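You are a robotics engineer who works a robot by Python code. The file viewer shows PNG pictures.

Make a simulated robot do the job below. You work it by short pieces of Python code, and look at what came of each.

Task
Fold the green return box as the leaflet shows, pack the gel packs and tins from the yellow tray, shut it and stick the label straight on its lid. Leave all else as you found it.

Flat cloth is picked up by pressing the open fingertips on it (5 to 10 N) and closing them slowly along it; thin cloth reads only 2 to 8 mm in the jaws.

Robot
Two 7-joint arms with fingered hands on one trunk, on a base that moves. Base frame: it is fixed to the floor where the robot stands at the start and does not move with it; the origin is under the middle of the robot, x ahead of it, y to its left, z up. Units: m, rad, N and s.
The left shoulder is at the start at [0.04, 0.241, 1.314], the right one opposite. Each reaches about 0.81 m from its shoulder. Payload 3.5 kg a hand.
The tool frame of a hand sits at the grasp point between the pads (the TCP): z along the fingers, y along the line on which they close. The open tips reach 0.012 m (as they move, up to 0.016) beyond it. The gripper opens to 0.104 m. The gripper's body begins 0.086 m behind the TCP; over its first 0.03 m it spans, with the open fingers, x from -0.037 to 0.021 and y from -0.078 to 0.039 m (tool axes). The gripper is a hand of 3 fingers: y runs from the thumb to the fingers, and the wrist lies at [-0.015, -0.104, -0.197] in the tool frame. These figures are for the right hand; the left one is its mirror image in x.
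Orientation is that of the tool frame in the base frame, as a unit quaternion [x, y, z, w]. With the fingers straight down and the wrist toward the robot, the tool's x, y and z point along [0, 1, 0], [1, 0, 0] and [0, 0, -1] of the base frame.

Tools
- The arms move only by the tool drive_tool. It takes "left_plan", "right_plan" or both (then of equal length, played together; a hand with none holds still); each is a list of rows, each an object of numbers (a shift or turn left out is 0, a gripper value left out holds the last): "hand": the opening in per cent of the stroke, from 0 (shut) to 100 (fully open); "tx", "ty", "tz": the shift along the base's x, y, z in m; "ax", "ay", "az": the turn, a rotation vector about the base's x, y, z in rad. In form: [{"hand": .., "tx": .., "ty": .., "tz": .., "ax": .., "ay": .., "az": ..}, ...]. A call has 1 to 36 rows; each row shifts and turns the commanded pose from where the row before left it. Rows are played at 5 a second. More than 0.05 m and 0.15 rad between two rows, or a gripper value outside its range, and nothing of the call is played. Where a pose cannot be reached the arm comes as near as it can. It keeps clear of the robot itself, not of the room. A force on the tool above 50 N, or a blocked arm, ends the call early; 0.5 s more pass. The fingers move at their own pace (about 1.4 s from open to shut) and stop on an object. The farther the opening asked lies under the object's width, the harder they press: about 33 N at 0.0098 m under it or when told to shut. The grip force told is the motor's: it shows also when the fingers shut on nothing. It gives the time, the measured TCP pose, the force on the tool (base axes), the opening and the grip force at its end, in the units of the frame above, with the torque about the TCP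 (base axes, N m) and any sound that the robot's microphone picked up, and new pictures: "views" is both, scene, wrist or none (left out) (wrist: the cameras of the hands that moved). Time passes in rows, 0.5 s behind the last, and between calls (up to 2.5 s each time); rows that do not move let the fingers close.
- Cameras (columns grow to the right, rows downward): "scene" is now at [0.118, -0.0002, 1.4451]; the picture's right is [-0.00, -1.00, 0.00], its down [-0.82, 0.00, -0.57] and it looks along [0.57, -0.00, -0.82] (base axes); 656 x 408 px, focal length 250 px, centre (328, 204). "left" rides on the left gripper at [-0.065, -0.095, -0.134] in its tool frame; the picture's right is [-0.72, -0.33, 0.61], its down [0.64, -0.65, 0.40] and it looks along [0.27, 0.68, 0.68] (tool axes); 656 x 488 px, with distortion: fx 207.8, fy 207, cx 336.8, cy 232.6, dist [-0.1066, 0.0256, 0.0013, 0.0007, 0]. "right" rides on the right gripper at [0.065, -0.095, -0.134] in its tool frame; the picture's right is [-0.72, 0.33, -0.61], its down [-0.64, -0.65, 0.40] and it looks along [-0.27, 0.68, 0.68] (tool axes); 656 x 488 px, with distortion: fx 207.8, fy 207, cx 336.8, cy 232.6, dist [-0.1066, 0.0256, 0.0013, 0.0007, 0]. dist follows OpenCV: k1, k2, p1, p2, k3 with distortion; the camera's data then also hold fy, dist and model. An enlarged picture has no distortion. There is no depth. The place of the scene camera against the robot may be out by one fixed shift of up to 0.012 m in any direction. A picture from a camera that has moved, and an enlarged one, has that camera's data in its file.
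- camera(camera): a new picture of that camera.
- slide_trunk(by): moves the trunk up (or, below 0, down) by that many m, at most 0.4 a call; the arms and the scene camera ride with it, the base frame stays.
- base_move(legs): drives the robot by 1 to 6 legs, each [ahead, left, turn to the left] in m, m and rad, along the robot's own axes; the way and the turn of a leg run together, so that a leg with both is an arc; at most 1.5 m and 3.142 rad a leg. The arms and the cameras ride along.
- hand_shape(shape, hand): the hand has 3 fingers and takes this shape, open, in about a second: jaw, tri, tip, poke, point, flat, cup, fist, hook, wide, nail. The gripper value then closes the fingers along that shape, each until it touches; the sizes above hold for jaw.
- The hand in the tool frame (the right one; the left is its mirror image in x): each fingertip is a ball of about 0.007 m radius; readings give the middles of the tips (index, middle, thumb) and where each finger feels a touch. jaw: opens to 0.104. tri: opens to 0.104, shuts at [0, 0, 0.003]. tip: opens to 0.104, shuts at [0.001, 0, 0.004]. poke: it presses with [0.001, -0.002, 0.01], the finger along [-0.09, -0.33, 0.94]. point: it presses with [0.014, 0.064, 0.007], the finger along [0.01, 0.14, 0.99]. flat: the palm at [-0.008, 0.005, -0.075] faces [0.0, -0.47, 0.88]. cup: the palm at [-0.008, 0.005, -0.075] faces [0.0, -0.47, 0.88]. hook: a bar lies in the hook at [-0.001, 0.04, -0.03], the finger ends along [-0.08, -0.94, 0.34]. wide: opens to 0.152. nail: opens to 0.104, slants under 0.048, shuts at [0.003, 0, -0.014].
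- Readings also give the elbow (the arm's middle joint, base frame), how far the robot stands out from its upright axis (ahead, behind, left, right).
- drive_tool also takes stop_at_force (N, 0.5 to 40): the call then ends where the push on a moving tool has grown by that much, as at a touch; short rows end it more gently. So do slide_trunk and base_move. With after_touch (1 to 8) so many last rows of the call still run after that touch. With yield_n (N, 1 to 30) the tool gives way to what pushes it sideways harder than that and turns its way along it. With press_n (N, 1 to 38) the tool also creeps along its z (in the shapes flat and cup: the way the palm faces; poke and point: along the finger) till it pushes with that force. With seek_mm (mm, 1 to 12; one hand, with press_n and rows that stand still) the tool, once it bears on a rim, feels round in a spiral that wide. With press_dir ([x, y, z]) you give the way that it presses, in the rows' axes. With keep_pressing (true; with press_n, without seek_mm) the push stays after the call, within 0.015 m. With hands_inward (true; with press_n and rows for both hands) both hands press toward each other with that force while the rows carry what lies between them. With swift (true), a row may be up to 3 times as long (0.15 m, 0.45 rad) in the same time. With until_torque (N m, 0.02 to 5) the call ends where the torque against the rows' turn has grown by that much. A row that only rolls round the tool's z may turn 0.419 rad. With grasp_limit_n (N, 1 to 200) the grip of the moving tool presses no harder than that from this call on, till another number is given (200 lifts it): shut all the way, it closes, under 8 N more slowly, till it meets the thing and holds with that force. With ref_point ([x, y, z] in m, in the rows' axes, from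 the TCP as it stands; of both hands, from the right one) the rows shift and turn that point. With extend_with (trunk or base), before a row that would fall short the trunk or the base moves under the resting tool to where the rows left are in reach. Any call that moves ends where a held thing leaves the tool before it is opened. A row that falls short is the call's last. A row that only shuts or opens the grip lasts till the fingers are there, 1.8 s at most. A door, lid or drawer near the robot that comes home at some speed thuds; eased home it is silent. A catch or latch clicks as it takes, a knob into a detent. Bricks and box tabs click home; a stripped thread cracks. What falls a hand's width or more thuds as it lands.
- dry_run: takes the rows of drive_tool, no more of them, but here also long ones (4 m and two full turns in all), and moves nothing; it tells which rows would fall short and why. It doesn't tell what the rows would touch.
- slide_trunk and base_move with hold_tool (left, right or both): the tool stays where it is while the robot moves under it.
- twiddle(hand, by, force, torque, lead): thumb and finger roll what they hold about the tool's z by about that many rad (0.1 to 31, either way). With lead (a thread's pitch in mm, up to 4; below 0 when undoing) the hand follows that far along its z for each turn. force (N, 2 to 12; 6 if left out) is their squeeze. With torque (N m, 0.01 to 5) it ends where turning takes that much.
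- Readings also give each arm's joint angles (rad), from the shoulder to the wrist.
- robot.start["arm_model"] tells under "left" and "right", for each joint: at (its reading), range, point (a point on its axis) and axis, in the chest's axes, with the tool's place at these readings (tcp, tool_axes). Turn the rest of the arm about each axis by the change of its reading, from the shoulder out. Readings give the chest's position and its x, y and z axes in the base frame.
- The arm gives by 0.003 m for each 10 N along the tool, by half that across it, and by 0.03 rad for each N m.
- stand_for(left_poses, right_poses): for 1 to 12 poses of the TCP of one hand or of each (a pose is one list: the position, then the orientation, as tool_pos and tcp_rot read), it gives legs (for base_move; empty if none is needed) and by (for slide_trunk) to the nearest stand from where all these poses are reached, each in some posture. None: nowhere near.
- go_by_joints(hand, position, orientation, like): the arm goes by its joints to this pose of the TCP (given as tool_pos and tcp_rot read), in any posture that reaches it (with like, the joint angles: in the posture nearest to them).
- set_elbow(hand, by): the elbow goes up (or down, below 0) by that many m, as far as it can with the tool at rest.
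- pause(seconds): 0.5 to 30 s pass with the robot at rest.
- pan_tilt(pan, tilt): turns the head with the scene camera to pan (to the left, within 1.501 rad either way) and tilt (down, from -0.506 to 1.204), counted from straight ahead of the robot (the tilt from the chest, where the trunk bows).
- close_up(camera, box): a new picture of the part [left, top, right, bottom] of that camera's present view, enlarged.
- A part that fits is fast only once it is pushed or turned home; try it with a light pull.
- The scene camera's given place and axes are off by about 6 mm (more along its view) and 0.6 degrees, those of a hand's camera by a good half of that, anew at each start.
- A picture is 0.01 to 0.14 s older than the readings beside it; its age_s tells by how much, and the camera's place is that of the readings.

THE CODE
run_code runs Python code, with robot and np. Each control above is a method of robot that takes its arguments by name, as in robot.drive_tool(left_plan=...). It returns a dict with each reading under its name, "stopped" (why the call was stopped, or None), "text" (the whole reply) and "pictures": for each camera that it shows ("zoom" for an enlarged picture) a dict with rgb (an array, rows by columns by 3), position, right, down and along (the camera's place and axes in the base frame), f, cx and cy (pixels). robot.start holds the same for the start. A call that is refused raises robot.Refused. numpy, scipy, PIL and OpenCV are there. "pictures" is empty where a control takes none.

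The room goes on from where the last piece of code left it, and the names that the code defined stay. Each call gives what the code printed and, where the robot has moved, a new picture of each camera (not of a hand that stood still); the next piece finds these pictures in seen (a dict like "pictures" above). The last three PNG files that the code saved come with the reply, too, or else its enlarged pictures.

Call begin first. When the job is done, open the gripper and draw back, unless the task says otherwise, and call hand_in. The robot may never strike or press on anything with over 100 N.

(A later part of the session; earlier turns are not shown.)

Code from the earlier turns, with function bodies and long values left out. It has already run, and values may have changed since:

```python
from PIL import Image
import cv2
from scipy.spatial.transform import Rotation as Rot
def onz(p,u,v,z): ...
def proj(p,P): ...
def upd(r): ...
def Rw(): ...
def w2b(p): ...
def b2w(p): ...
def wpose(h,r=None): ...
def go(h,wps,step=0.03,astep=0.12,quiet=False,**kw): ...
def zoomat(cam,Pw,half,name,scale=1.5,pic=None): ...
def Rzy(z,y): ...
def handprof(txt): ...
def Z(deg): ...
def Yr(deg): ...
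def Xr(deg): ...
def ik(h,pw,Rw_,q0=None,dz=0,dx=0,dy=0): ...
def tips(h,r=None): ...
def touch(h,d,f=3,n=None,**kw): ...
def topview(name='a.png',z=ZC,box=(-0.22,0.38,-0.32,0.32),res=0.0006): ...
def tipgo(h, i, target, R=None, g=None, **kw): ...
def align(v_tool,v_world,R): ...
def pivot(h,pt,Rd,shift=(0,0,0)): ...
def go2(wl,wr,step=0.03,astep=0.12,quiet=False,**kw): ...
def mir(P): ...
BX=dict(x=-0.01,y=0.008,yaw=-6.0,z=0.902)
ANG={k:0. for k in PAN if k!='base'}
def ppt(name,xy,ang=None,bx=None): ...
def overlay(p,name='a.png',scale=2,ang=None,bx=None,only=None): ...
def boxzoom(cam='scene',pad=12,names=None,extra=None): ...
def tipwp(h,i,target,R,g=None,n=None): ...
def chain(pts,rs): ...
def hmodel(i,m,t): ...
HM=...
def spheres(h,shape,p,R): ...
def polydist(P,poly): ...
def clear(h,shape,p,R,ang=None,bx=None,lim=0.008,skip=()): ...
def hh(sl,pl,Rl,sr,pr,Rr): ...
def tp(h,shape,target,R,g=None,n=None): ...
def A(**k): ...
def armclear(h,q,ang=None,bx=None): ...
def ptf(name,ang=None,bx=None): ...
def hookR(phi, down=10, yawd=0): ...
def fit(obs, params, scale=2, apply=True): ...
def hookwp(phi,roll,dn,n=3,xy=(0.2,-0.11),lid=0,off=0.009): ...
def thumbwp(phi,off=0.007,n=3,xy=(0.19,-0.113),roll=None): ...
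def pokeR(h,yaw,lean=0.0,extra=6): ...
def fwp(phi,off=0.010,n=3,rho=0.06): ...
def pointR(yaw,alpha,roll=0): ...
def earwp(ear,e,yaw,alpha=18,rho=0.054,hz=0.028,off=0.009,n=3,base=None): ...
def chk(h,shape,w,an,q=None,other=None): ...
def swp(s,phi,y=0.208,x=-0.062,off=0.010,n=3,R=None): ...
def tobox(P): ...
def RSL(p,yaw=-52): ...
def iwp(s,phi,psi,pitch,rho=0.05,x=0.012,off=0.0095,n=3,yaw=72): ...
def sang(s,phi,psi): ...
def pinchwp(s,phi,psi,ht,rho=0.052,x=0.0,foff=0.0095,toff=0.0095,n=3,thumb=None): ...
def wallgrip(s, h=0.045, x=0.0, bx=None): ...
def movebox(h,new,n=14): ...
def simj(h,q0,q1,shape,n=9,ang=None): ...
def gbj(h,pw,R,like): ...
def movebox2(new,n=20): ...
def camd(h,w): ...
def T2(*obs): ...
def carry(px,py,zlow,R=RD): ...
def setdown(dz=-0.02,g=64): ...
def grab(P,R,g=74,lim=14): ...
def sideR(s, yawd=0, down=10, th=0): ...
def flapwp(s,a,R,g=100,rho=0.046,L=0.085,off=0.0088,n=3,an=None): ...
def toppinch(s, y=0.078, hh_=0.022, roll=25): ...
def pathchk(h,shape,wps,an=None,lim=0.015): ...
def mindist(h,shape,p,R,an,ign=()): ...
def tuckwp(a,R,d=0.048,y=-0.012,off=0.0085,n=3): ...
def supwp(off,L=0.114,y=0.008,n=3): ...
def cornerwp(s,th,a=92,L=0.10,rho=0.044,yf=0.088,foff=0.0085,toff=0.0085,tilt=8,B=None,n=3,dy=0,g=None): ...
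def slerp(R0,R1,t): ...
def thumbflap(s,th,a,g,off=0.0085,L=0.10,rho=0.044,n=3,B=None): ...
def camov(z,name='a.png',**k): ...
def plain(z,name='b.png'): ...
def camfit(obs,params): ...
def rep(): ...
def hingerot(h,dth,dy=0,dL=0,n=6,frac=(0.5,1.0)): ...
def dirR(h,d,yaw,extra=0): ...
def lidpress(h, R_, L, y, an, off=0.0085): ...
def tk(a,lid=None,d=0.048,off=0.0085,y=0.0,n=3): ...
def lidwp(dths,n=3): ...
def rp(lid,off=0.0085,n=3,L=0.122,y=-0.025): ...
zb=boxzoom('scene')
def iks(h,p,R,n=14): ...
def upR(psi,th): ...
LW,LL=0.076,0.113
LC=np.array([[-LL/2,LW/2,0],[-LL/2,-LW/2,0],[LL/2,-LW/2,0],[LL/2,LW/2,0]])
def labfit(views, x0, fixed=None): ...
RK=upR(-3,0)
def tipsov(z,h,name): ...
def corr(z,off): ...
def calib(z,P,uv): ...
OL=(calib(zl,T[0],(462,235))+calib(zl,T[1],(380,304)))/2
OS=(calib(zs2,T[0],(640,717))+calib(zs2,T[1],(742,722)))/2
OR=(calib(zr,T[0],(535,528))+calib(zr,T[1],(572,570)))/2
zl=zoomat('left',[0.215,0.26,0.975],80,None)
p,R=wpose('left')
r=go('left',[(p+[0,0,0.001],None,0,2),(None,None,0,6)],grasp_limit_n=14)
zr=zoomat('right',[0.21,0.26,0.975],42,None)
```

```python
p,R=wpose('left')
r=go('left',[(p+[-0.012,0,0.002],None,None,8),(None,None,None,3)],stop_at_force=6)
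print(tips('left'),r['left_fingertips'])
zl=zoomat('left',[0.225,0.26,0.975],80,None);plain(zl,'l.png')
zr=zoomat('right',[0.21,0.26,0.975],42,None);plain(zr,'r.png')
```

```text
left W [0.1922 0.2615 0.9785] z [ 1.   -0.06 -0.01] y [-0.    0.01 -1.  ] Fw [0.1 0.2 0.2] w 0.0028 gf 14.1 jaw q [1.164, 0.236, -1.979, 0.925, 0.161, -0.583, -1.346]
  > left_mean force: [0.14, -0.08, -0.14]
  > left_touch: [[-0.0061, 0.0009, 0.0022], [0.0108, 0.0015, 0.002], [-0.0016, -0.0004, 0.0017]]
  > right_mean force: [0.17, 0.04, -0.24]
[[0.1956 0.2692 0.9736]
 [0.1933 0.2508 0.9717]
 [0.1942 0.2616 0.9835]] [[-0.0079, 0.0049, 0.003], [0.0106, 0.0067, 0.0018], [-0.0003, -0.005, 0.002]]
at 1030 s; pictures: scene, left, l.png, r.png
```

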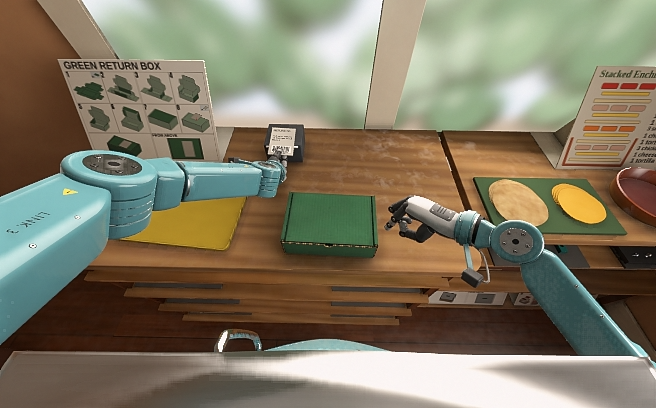

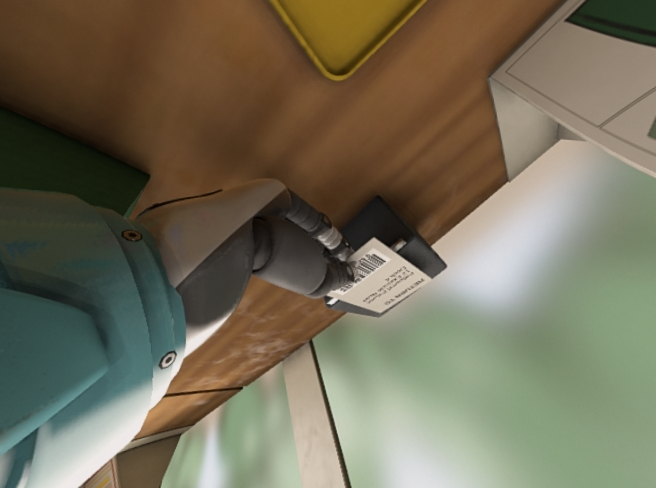

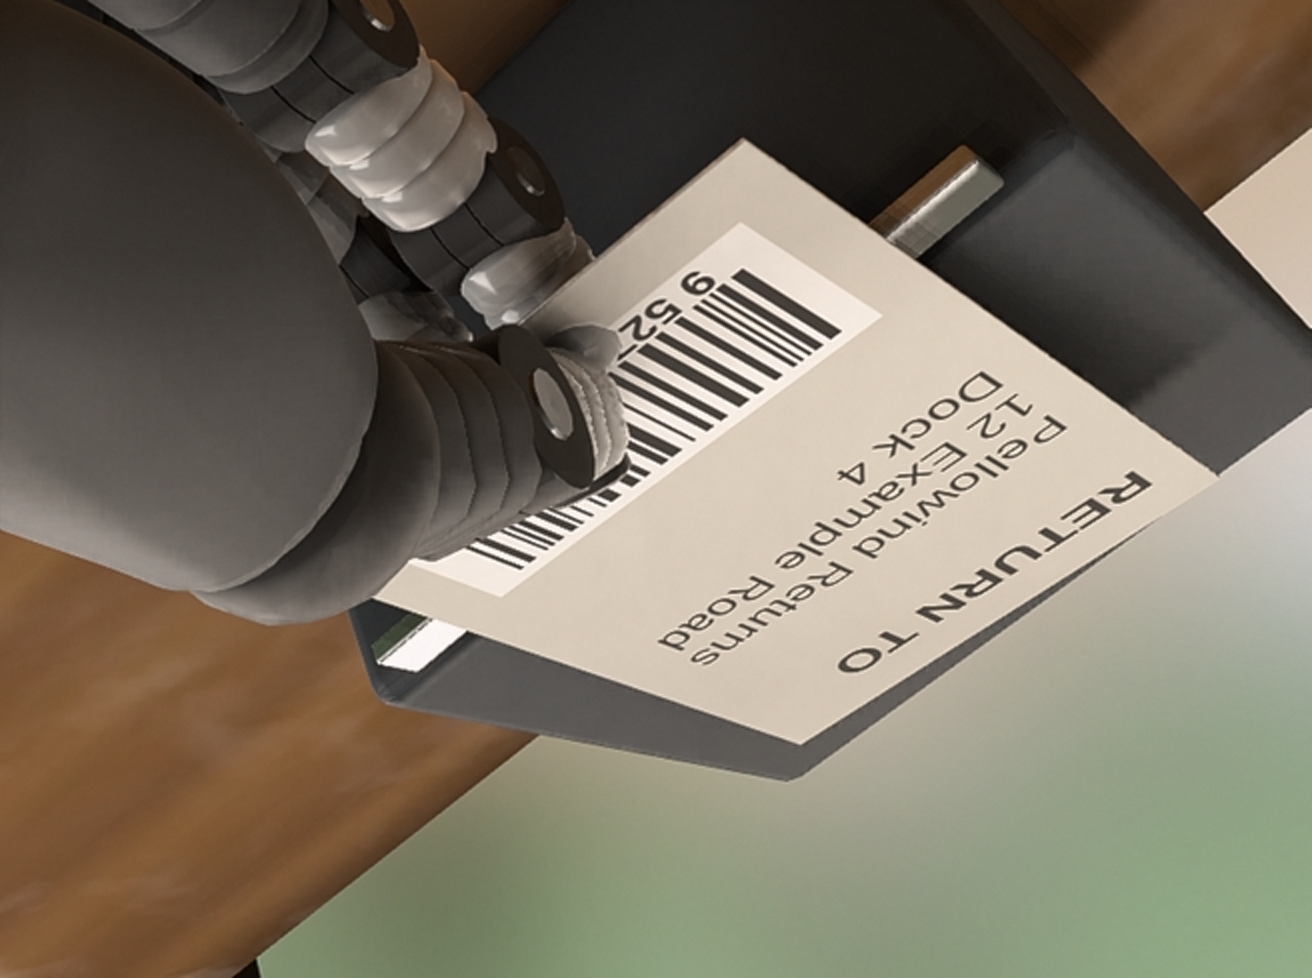

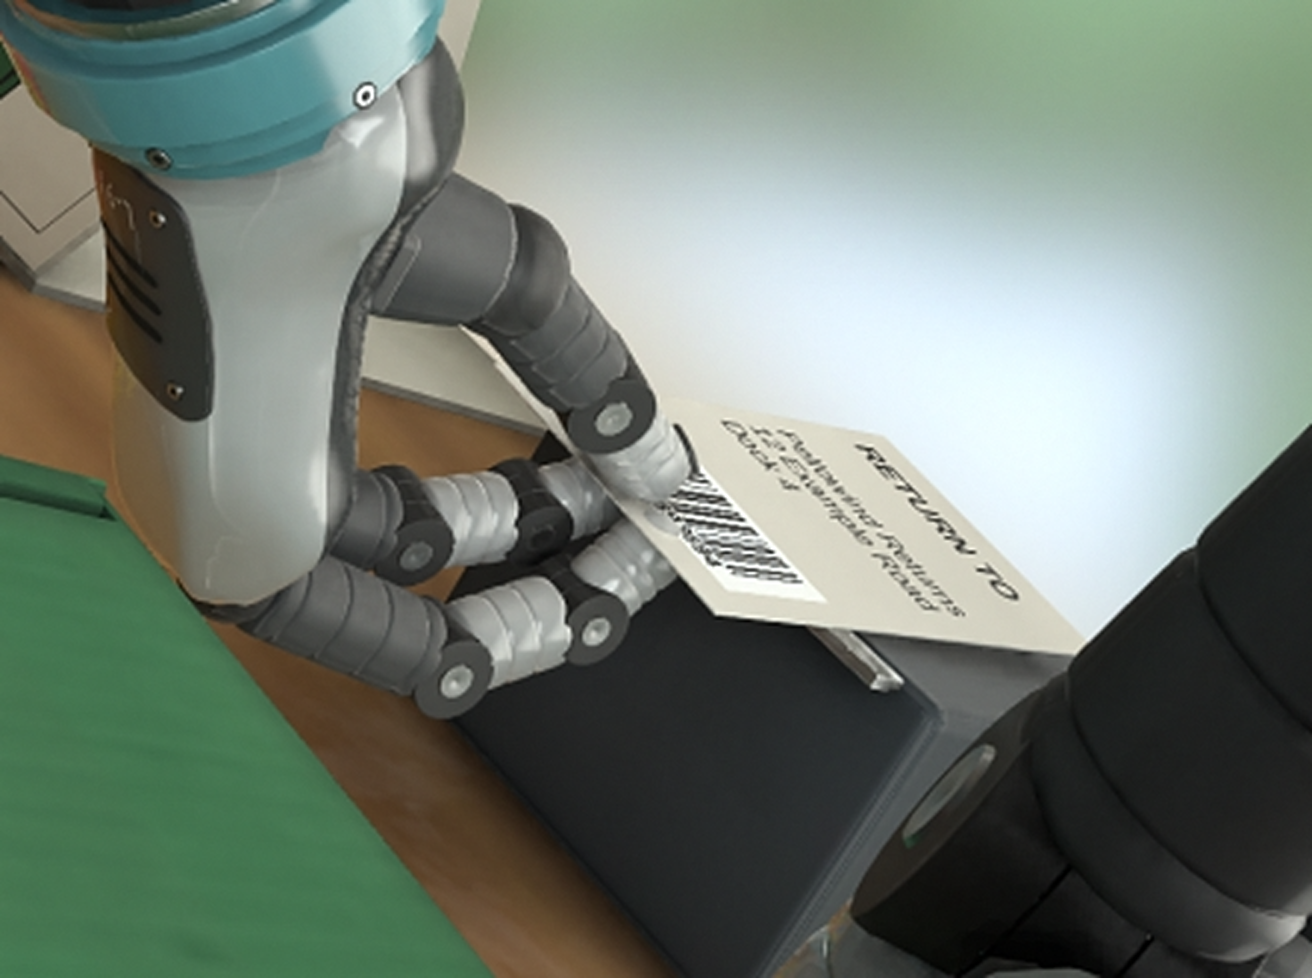

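```python
p,R=wpose('left')
r=go('left',[(p+[-0.02,0,0.02],None,None,4),(p+[-0.07,-0.03,0.065],None,None,6),(None,None,None,2)])
print(r['left_fingertips'])
p,R=wpose('left')
zl=zoomat('left',p+[0.04,0,0.005],70,None);plain(zl,'l.png')
zs2=zoomat('scene',p+[0.045,0,0.005],36,None);plain(zs2,'a.png')
zr=zoomat('right',p+[0.045,0,0.005],50,None);plain(zr,'r.png')
```

```text
left W [0.1227 0.2327 1.0417] z [ 1.   -0.06 -0.  ] y [-0.  0. -1.] Fw [-0.7 -1.1 -0.1] w 0.0025 gf 14.1 jaw q [1.309, 0.403, -1.998, 1.532, 0.185, -0.984, -1.312]
  > left_mean force: [-0.32, 0.12, 0.48]
  > left_touch: [[-0.0046, 0.0006, 0.0023], [0.0107, 0.0013, 0.0021], [-0.0001, 0.0005, 0.0021]]
  > right_mean force: [0.23, 0.0, 0.0]
[[-0.0049, 0.0057, 0.0029], [0.0093, 0.0056, 0.0024], [-0.0003, -0.005, 0.002]]
at 1033 s; pictures: scene, left, l.png, a.png, r.png
```

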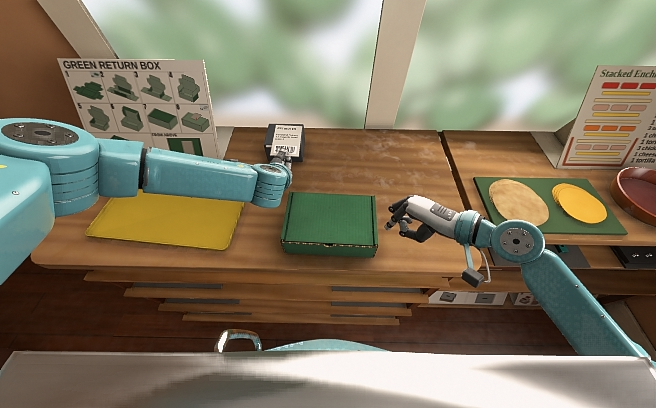

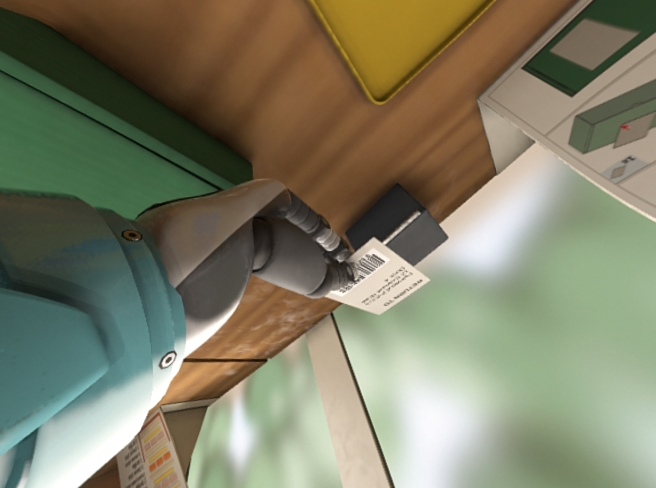

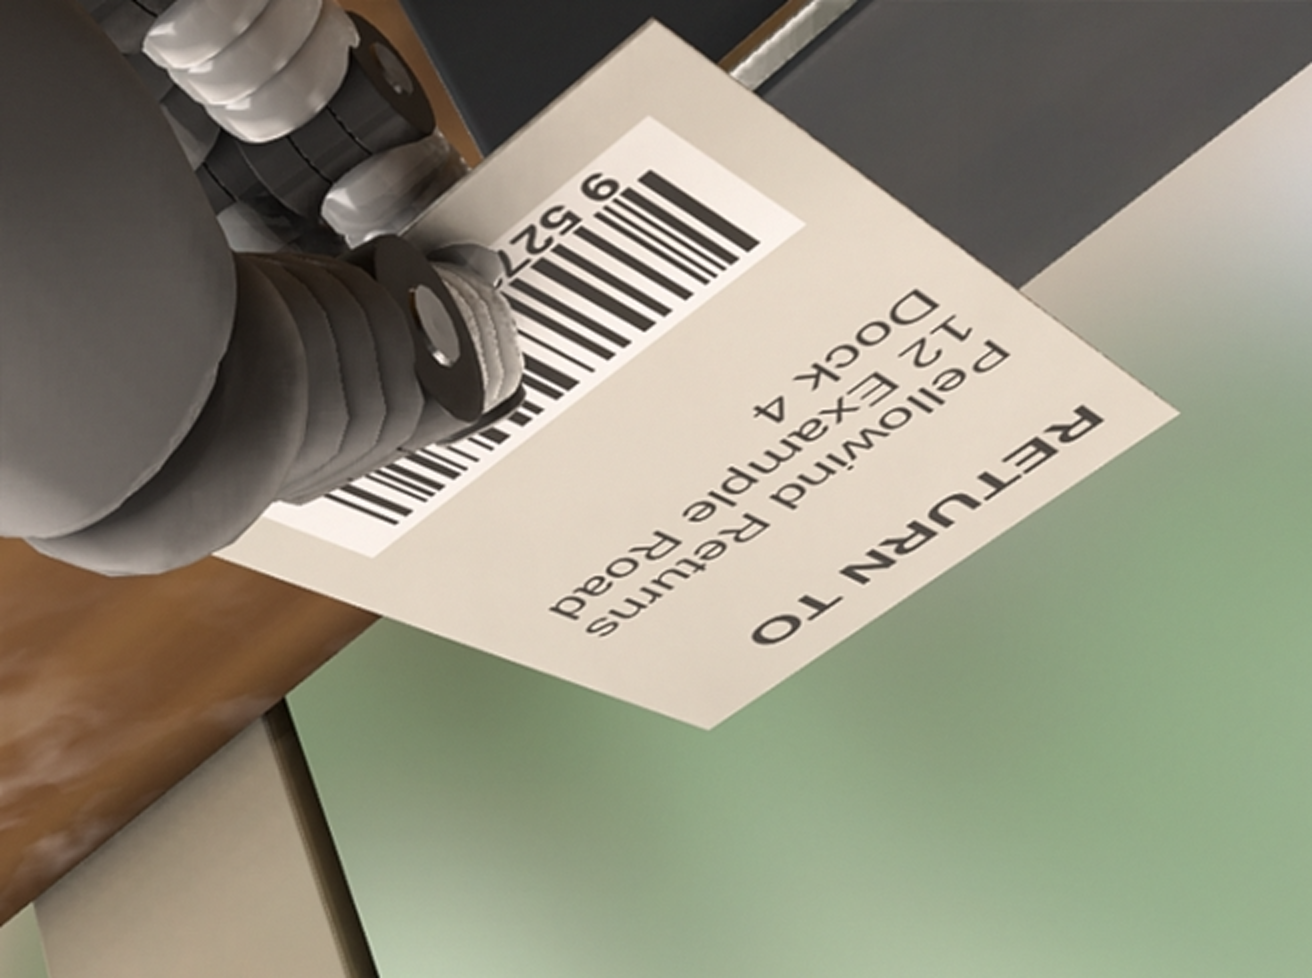

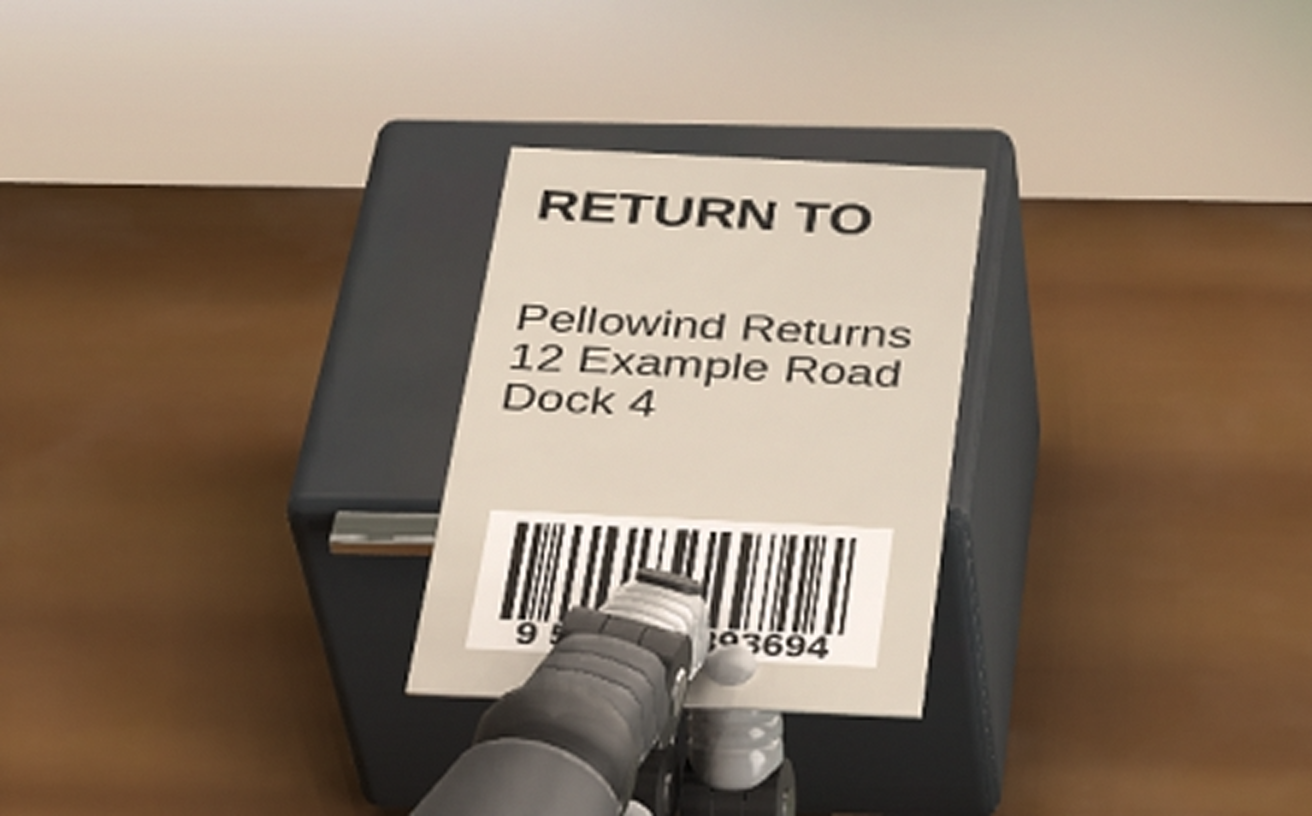

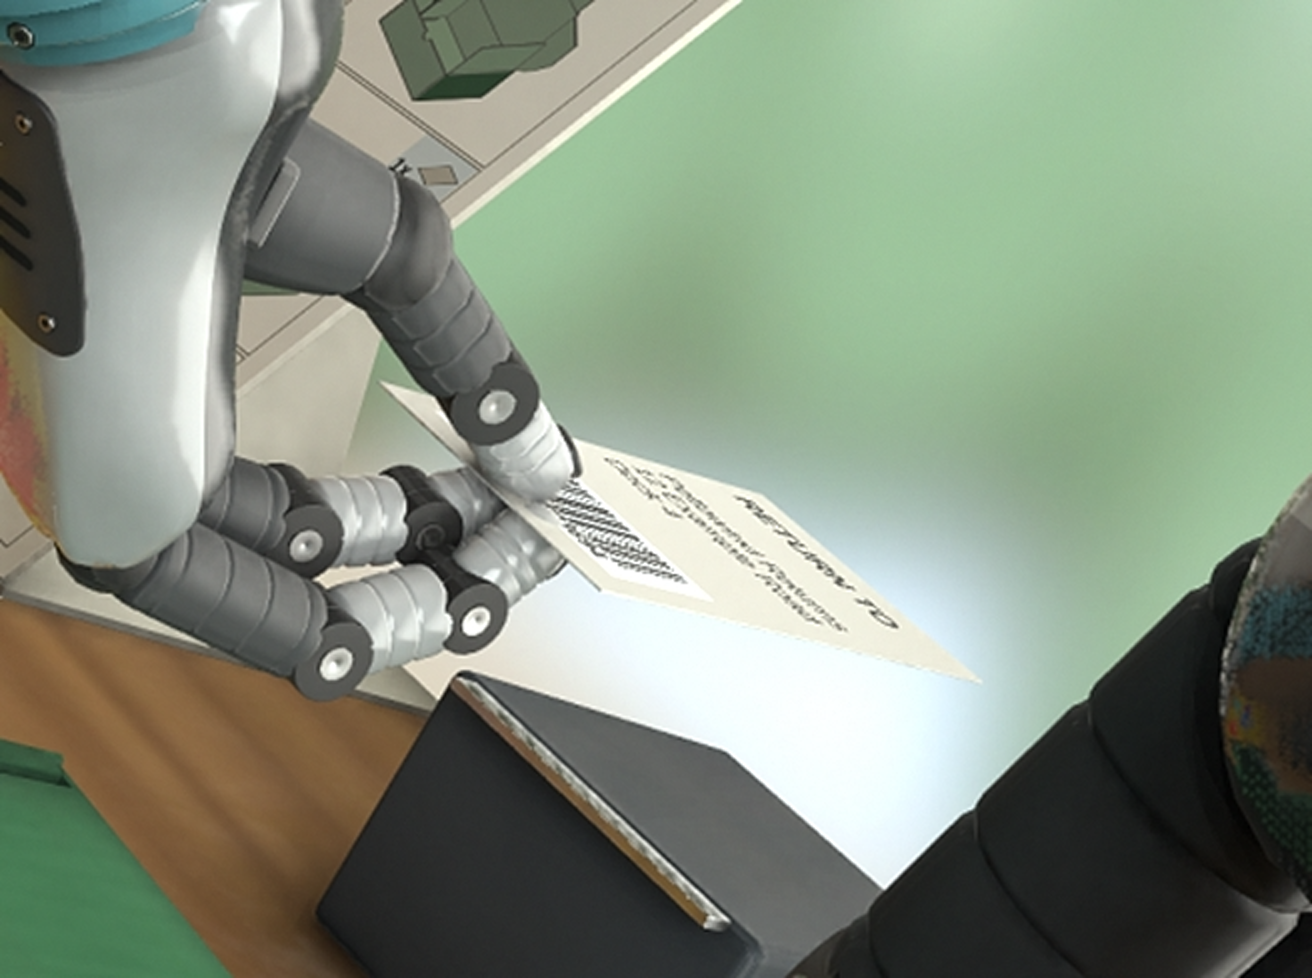

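```python
V=[(corr(zl,OL),{0:(654,18),3:(1180,412),2:(709,730)}),(corr(zs2,OS),{0:(406,693),1:(923,717),2:(985,170),3:(512,147)}),(corr(zr,OR),{0:(381,382),1:(601,590),2:(982,683),3:(759,491)})]
x0=[0.17,0.23,1.045,0,-5,0]
for v in V[1:]: labfit([v],x0)
c,RL=labfit(V,x0)
p,R=wpose('left');cH=R.inv().apply(c-p);RH=R.inv()*RL;print('in hand',cH.round(4))
print('tips in label frame',RL.inv().apply(tips('left')-c).round(4))
def placewp(th,dz=0.0,dx=0.0,n=4,yoff=-0.020):
    Rl=Z(BX['yaw'])*Yr(th)
    far=ppt('base',[LL/2+dx,yoff,0.0700+dz])
    cc=far-Rl.apply([LL/2,0,0]);Rh=Rl*RH.inv()
    return (cc-Rh.apply(cH),Rh,None,n)
HM['pinch']=[(a*0.9+b_*0.1,b*0.9+c_*0.1,r_) for (a,b,r_),(b_,c_,_) in zip(HM['jaw0'],HM['jaw50'])]
for th in (14,16,18,20,22):
    w=placewp(th);print(th,camd('left',w),w[1].as_matrix()[:,2].round(2),end=' ');chk('left','pinch',w,ANG)
```

```text
centre [0.1717 0.2292 1.0443] yaw,pitch,roll [-1.34 -4.77  2.01] res [ 1. -0. -1. -0.  1.  0. -1.  0.]
centre [0.1737 0.2306 1.0429] yaw,pitch,roll [-1.3  -4.74  2.15] res [-1. -1.  1.  1. -1. -2.  2.  2.]
centre [0.1716 0.229  1.0438] yaw,pitch,roll [-0.96 -5.29  1.68] res [10.  3. -2. -1. -3. -2.  6.  8.  4.  3.  0. -1. -2.  3. -4.  0.  3.  2.  3. -7.  2. -2.]
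in hand [ 0.0008 -0.0022  0.049 ]
tips in label frame [[-0.0464  0.0076 -0.0037]
 [-0.0475 -0.0066 -0.0031]
 [-0.0464  0.0033  0.0072]]
14 (0.296, 1.14) [ 0.94 -0.09 -0.33] [-0.082  0.091  1.   ] [ 1.17  0.1  -1.96  1.84  0.44 -1.44 -1.21] ikerr 0.0 0.0 | F/m1:1 F/m2:-2 lid/m2:4 lid/m3:6 tuck/m2:5  | 
16 (0.302, 1.15) [ 0.93 -0.09 -0.36] [-0.081  0.091  1.003] [ 1.19  0.11 -1.95  1.84  0.5  -1.43 -1.22] ikerr 0.0 0.0 | F/m1:4 F/m2:2 lid/m2:8  | 
18 (0.308, 1.15) [ 0.91 -0.09 -0.4 ] [-0.079  0.091  1.007] [ 1.22  0.11 -1.94  1.84  0.56 -1.41 -1.24] ikerr 0.0 0.0 | F/m1:7 F/m2:7  | 
20 (0.315, 1.16) [ 0.9  -0.09 -0.43] [-0.078  0.091  1.01 ] [ 1.24  0.12 -1.92  1.84  0.62 -1.4  -1.26] ikerr 0.0 0.0 |   | 
22 (0.321, 1.17) [ 0.88 -0.09 -0.46] [-0.077  0.091  1.014] [ 1.26  0.12 -1.91  1.84  0.68 -1.38 -1.29] ikerr 0.0 0.0 |   |
at 1033 s; pictures: none, as the robot has not moved
```

```python
w=placewp(19,0.05);w2=placewp(19,0.015,n=6)
p,R=wpose('left')
wps=[((p+w[0])/2+[0,0,0.015],Rot.from_rotvec((w[1]*R.inv()).as_rotvec()*0.5)*R,None,8),(w[0],w[1],None,8),w2,(None,None,None,2)]
pathchk('left','pinch',wps[:3],ANG)
r=go('left',wps)
print(r['left_fingertips'],w2[0])
p,R=wpose('left');cc=p+R.apply(cH)
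def labov(z,name,extra=None):
    im=cv2.resize(np.ascontiguousarray(z['rgb']),None,fx=2,fy=2,interpolation=cv2.INTER_CUBIC)
    p,R=wpose('left');P=p+R.apply(cH)+(R*RH).apply(LC)
    for Q,col in ((P,(255,0,255)),(ppt('base',LC+[0,-0.02,0.069]),(0,255,255))):
        cv2.polylines(im,[np.round(proj(z,w2b(Q))*2*16).astype(np.int32)],True,col,1,cv2.LINE_AA,4)
    Image.fromarray(im).save(name)
zs2=corr(boxzoom('scene'),OS);labov(zs2,'a.png')
zl=corr(zoomat('left',cc,110,None),OL);labov(zl,'l.png')
zr=corr(boxzoom('right'),OR);labov(zr,'r.png')
```

```text
1 [0.022 0.162 1.065] [ 1.38  0.33 -1.94  1.86  0.48 -1.29 -1.33] 0.0 (0.398, 1.19)  
1 [-0.079  0.091  1.059] [ 1.32  0.13 -1.86  1.95  0.69 -1.48 -1.25] 0.0 (0.311, 1.21)  
1 [-0.079  0.091  1.024] [ 1.26  0.12 -1.92  1.88  0.62 -1.42 -1.24] 0.0 (0.311, 1.17)  
left W [-0.0807  0.0891  1.026 ] z [ 0.91 -0.08 -0.41] y [-0.41 -0.01 -0.91] Fw [ 0.3 -0.9 -0.3] w 0.0025 gf 13.7 jaw q [1.262, 0.108, -1.911, 1.874, 0.627, -1.435, -1.244]
  > left_mean force: [-0.09, -0.2, 0.14]
  > left_touch: [[-0.0051, 0.0002, 0.0028], [0.0099, 0.0008, 0.0013], [0.0006, 0.0002, 0.0017]]
  > right_mean force: [0.16, 0.67, -0.08]
[[-0.0049, 0.0057, 0.0029], [0.0093, 0.0056, 0.0024], [-0.0003, -0.005, 0.002]] [-0.0789  0.0909  1.0236]
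at 1038 s; pictures: scene, left, a.png, l.png, r.png
```

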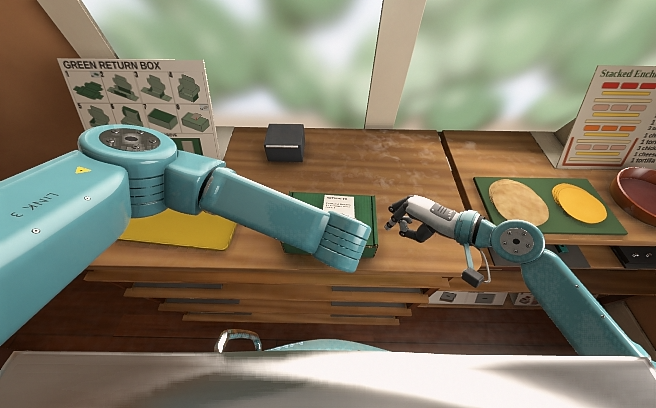

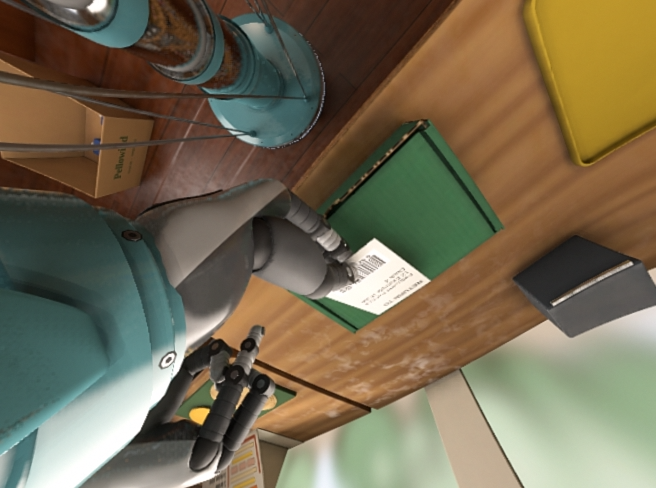

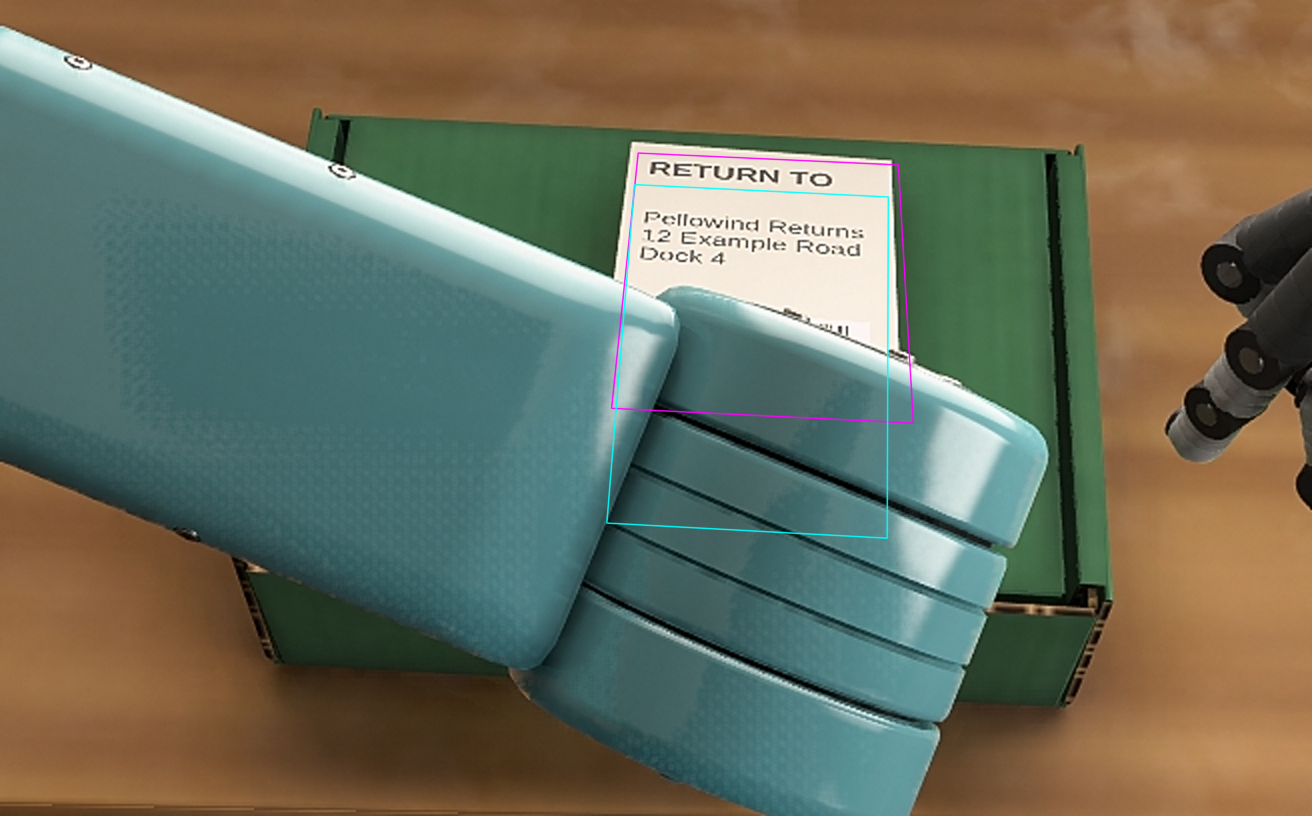

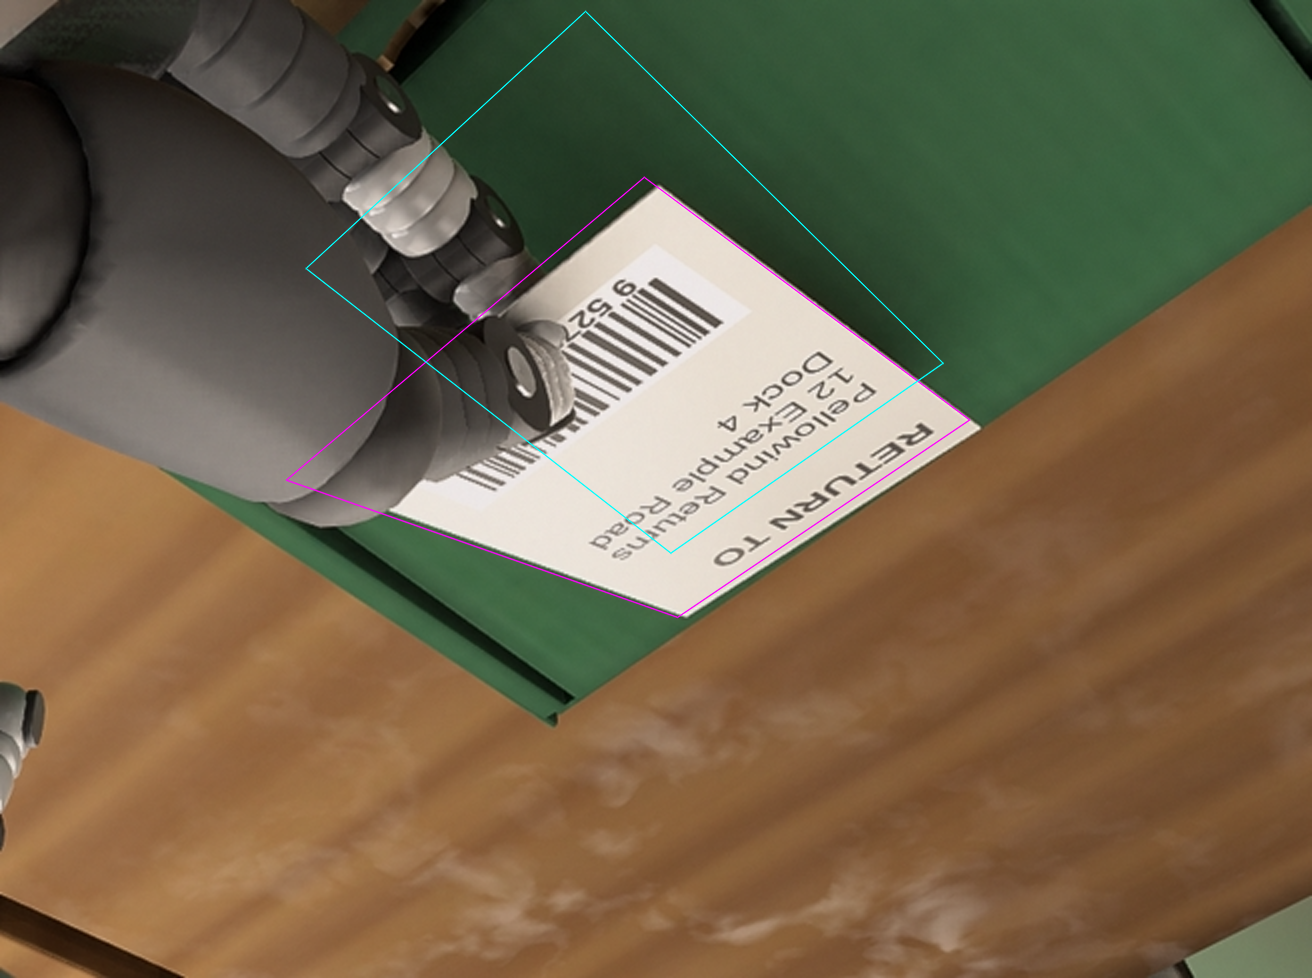

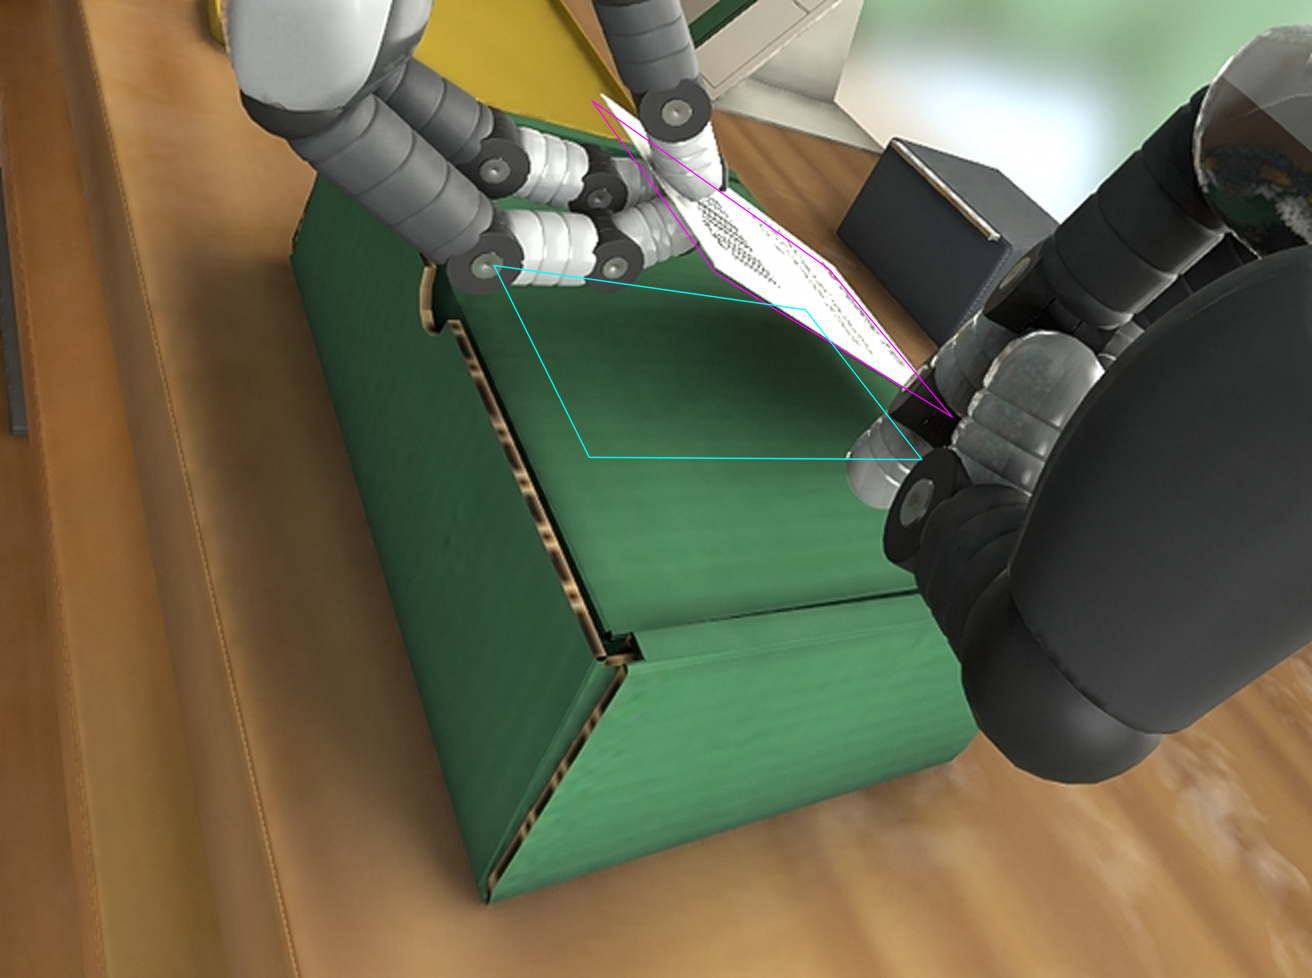

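```python
V=[(zl,{0:(657,185),3:(981,427),2:(686,617)}),(zs2,{2:(892,160),3:(632,142)}),(zr,{0:(602,94),1:(713,270),3:(829,266)})]
c,RL=labfit(V,[-0.035,0.086,1.01,-3,19,0])
p,R=wpose('left');print('in hand',R.inv().apply(c-p).round(4),(RH.inv()*R.inv()*RL).as_euler('ZYX',degrees=True).round(2))
# lid edges in the scene picture, projected on their heights
def sc(u,v,zz): return b2w(onz(zs2,u/2,v/2,zz))
a_,b_=sc(350,118,0.9725),sc(1046,152,0.9725);print('hinge',a_.round(4),b_.round(4),np.degrees(np.arctan2(-(a_-b_)[0],(a_-b_)[1])))
zb_=corr(zb,OS)
def sb(u,v,zz): return b2w(onz(zb_,u/2,v/2,zz))
Q=np.array([sb(281,554,0.968),sb(1064,597,0.968),sb(1046,152,0.9725),sb(350,118,0.9725)]);print(Q.round(4),Q.mean(0))
for i in range(4):
    d=Q[(i+1)%4]-Q[i];print(round((np.degrees(np.arctan2(d[1],d[0]))+45)%90-45,2),np.linalg.norm(d).round(4))
print(BX)
```

```text
centre [-0.034   0.0851  1.0087] yaw,pitch,roll [-2.42 18.88  1.6 ] res [ 1. -0.  2. -1. -1. -1.  1.  1.  2.  2. -4.  0.  4.  1.  3. -3.]
in hand [-0.0003 -0.0035  0.0498] [ 0.13 -0.07  1.43]
hinge [0.0446 0.208  0.9725] [ 0.0337 -0.0034  0.9725] -2.9366575066299005
[[-0.0999  0.2146  0.968 ]
 [-0.1106  0.004   0.968 ]
 [ 0.0337 -0.0032  0.9725]
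 [ 0.0445  0.2081  0.9725]] [-0.0331  0.1059  0.9702]
-2.89 0.2109
-2.85 0.1445
-2.94 0.2116
-2.58 0.1446
{'x': -0.03566388651557392, 'y': 0.1058014760614853, 'yaw': -2.881063463894533, 'z': 0.902, 'tilt': 0, 'hx': 0.074}
at 1038 s; pictures: none, as the robot has not moved
```

```python
p,R=wpose('left');cH=R.inv().apply(c-p);RH=R.inv()*RL
w=placewp(19,0.004,dx=0.001,n=6)
r=go('left',[w,(None,None,None,2)]);print(w[0])
RP2=dirR('right',[-0.05,0.3,-0.95],55)
tgt=ppt('base',[0.048,-0.02,0.070+0.003+0.0075])
wr=[tp('right','poke',tgt+[0,-0.05,0.06],RP2),tp('right','poke',tgt+[0,0,0.025],RP2,None,5)]
pathchk('right','poke',wr,ANG)
for w_ in wr+[tp('right','poke',tgt,RP2)]: chk('right','poke',w_,ANG,other='pinch')
```

```text
left W [-0.0781  0.0909  1.0113] z [ 0.9  -0.1  -0.42] y [-0.42 -0.03 -0.91] Fw [-0.1  0.   0. ] w 0.0033 gf 14.5 jaw q [1.236, 0.126, -1.925, 1.855, 0.593, -1.386, -1.237]
  > left_mean force: [0.28, -0.08, -0.21]
  > left_touch: [[-0.0067, -0.0006, 0.0017], [0.0121, 0.0014, 0.0006], [0.0004, -0.0004, 0.0023]]
  > right_mean force: [0.79, 0.06, -0.13]
[-0.0792  0.09    1.0118]
1 [0.008 0.027 1.043] [ 0.34  0.4  -0.36  1.55  1.46 -0.9  -0.75] 0.0 (0.392, 1.13)  
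1 [0.008 0.077 1.008] [ 0.35  0.28 -0.42  1.44  1.4  -0.82 -0.81] 0.0 (0.371, 1.09)  
[0.008 0.027 1.043] [ 0.34  0.38 -0.33  1.55  1.45 -0.92 -0.75] ikerr 0.0 0.0 |   | m3-i3:91
[0.008 0.077 1.008] [ 0.34  0.26 -0.4   1.44  1.38 -0.84 -0.82] ikerr 0.0 0.0 |   | m3-t2:56
[0.008 0.077 0.983] [ 0.33  0.22 -0.38  1.35  1.43 -0.84 -0.93] ikerr 0.0 0.0 | lid/i3:3  | m3-t2:52
at 1039 s; pictures: scene, left
```

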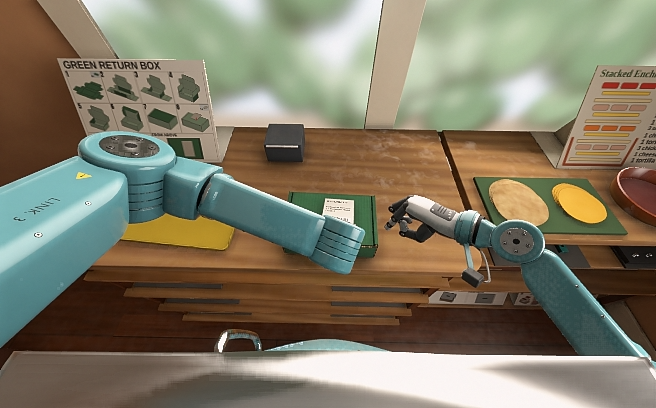

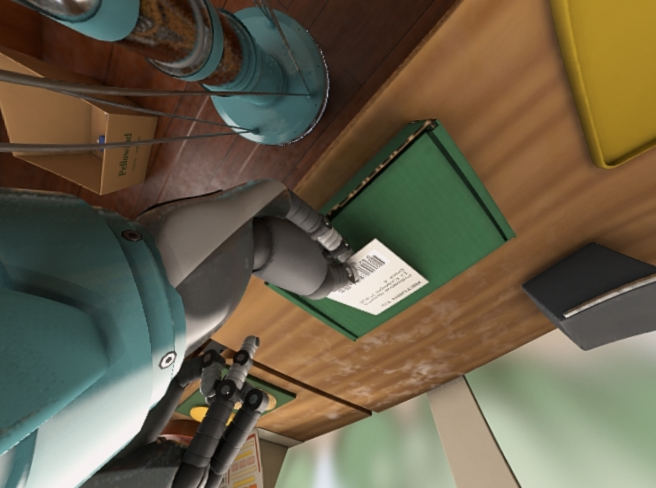

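```python
r=go('right',[tp('right','poke',tgt+[0.0,-0.075,0.045],RP2)],step=0.02)
p,R=wpose('left');cc=p+R.apply(cH);print(cc,(R*RH).as_euler('ZYX',degrees=True))
zs2=corr(zoomat('scene',cc+[0.02,0,-0.01],36,None),OS);labov(zs2,'a.png')
zl=corr(zoomat('left',cc,80,None),OL);labov(zl,'l.png')
zr=corr(zoomat('right',cc,100,None),OR);labov(zr,'r.png')
```

```text
right W [0.0065 0.0022 1.027 ] z [ 0.08  0.59 -0.8 ] y [0.59 0.62 0.51] Fw [-1.3  0.8 -0.2] w 0.0002 gf 0.0 poke q [0.325, 0.431, -0.337, 1.494, 1.562, -0.913, -0.86]
  > left_touch: [[-0.0058, 0.0, 0.0013], [0.0108, 0.001, 0.0014], [-0.0007, 0.0001, 0.0019]]
[-0.0319  0.0861  0.9938] [-3.0087 19.3363  0.0957]
at 1041 s; pictures: scene, right, a.png, l.png, r.png
```

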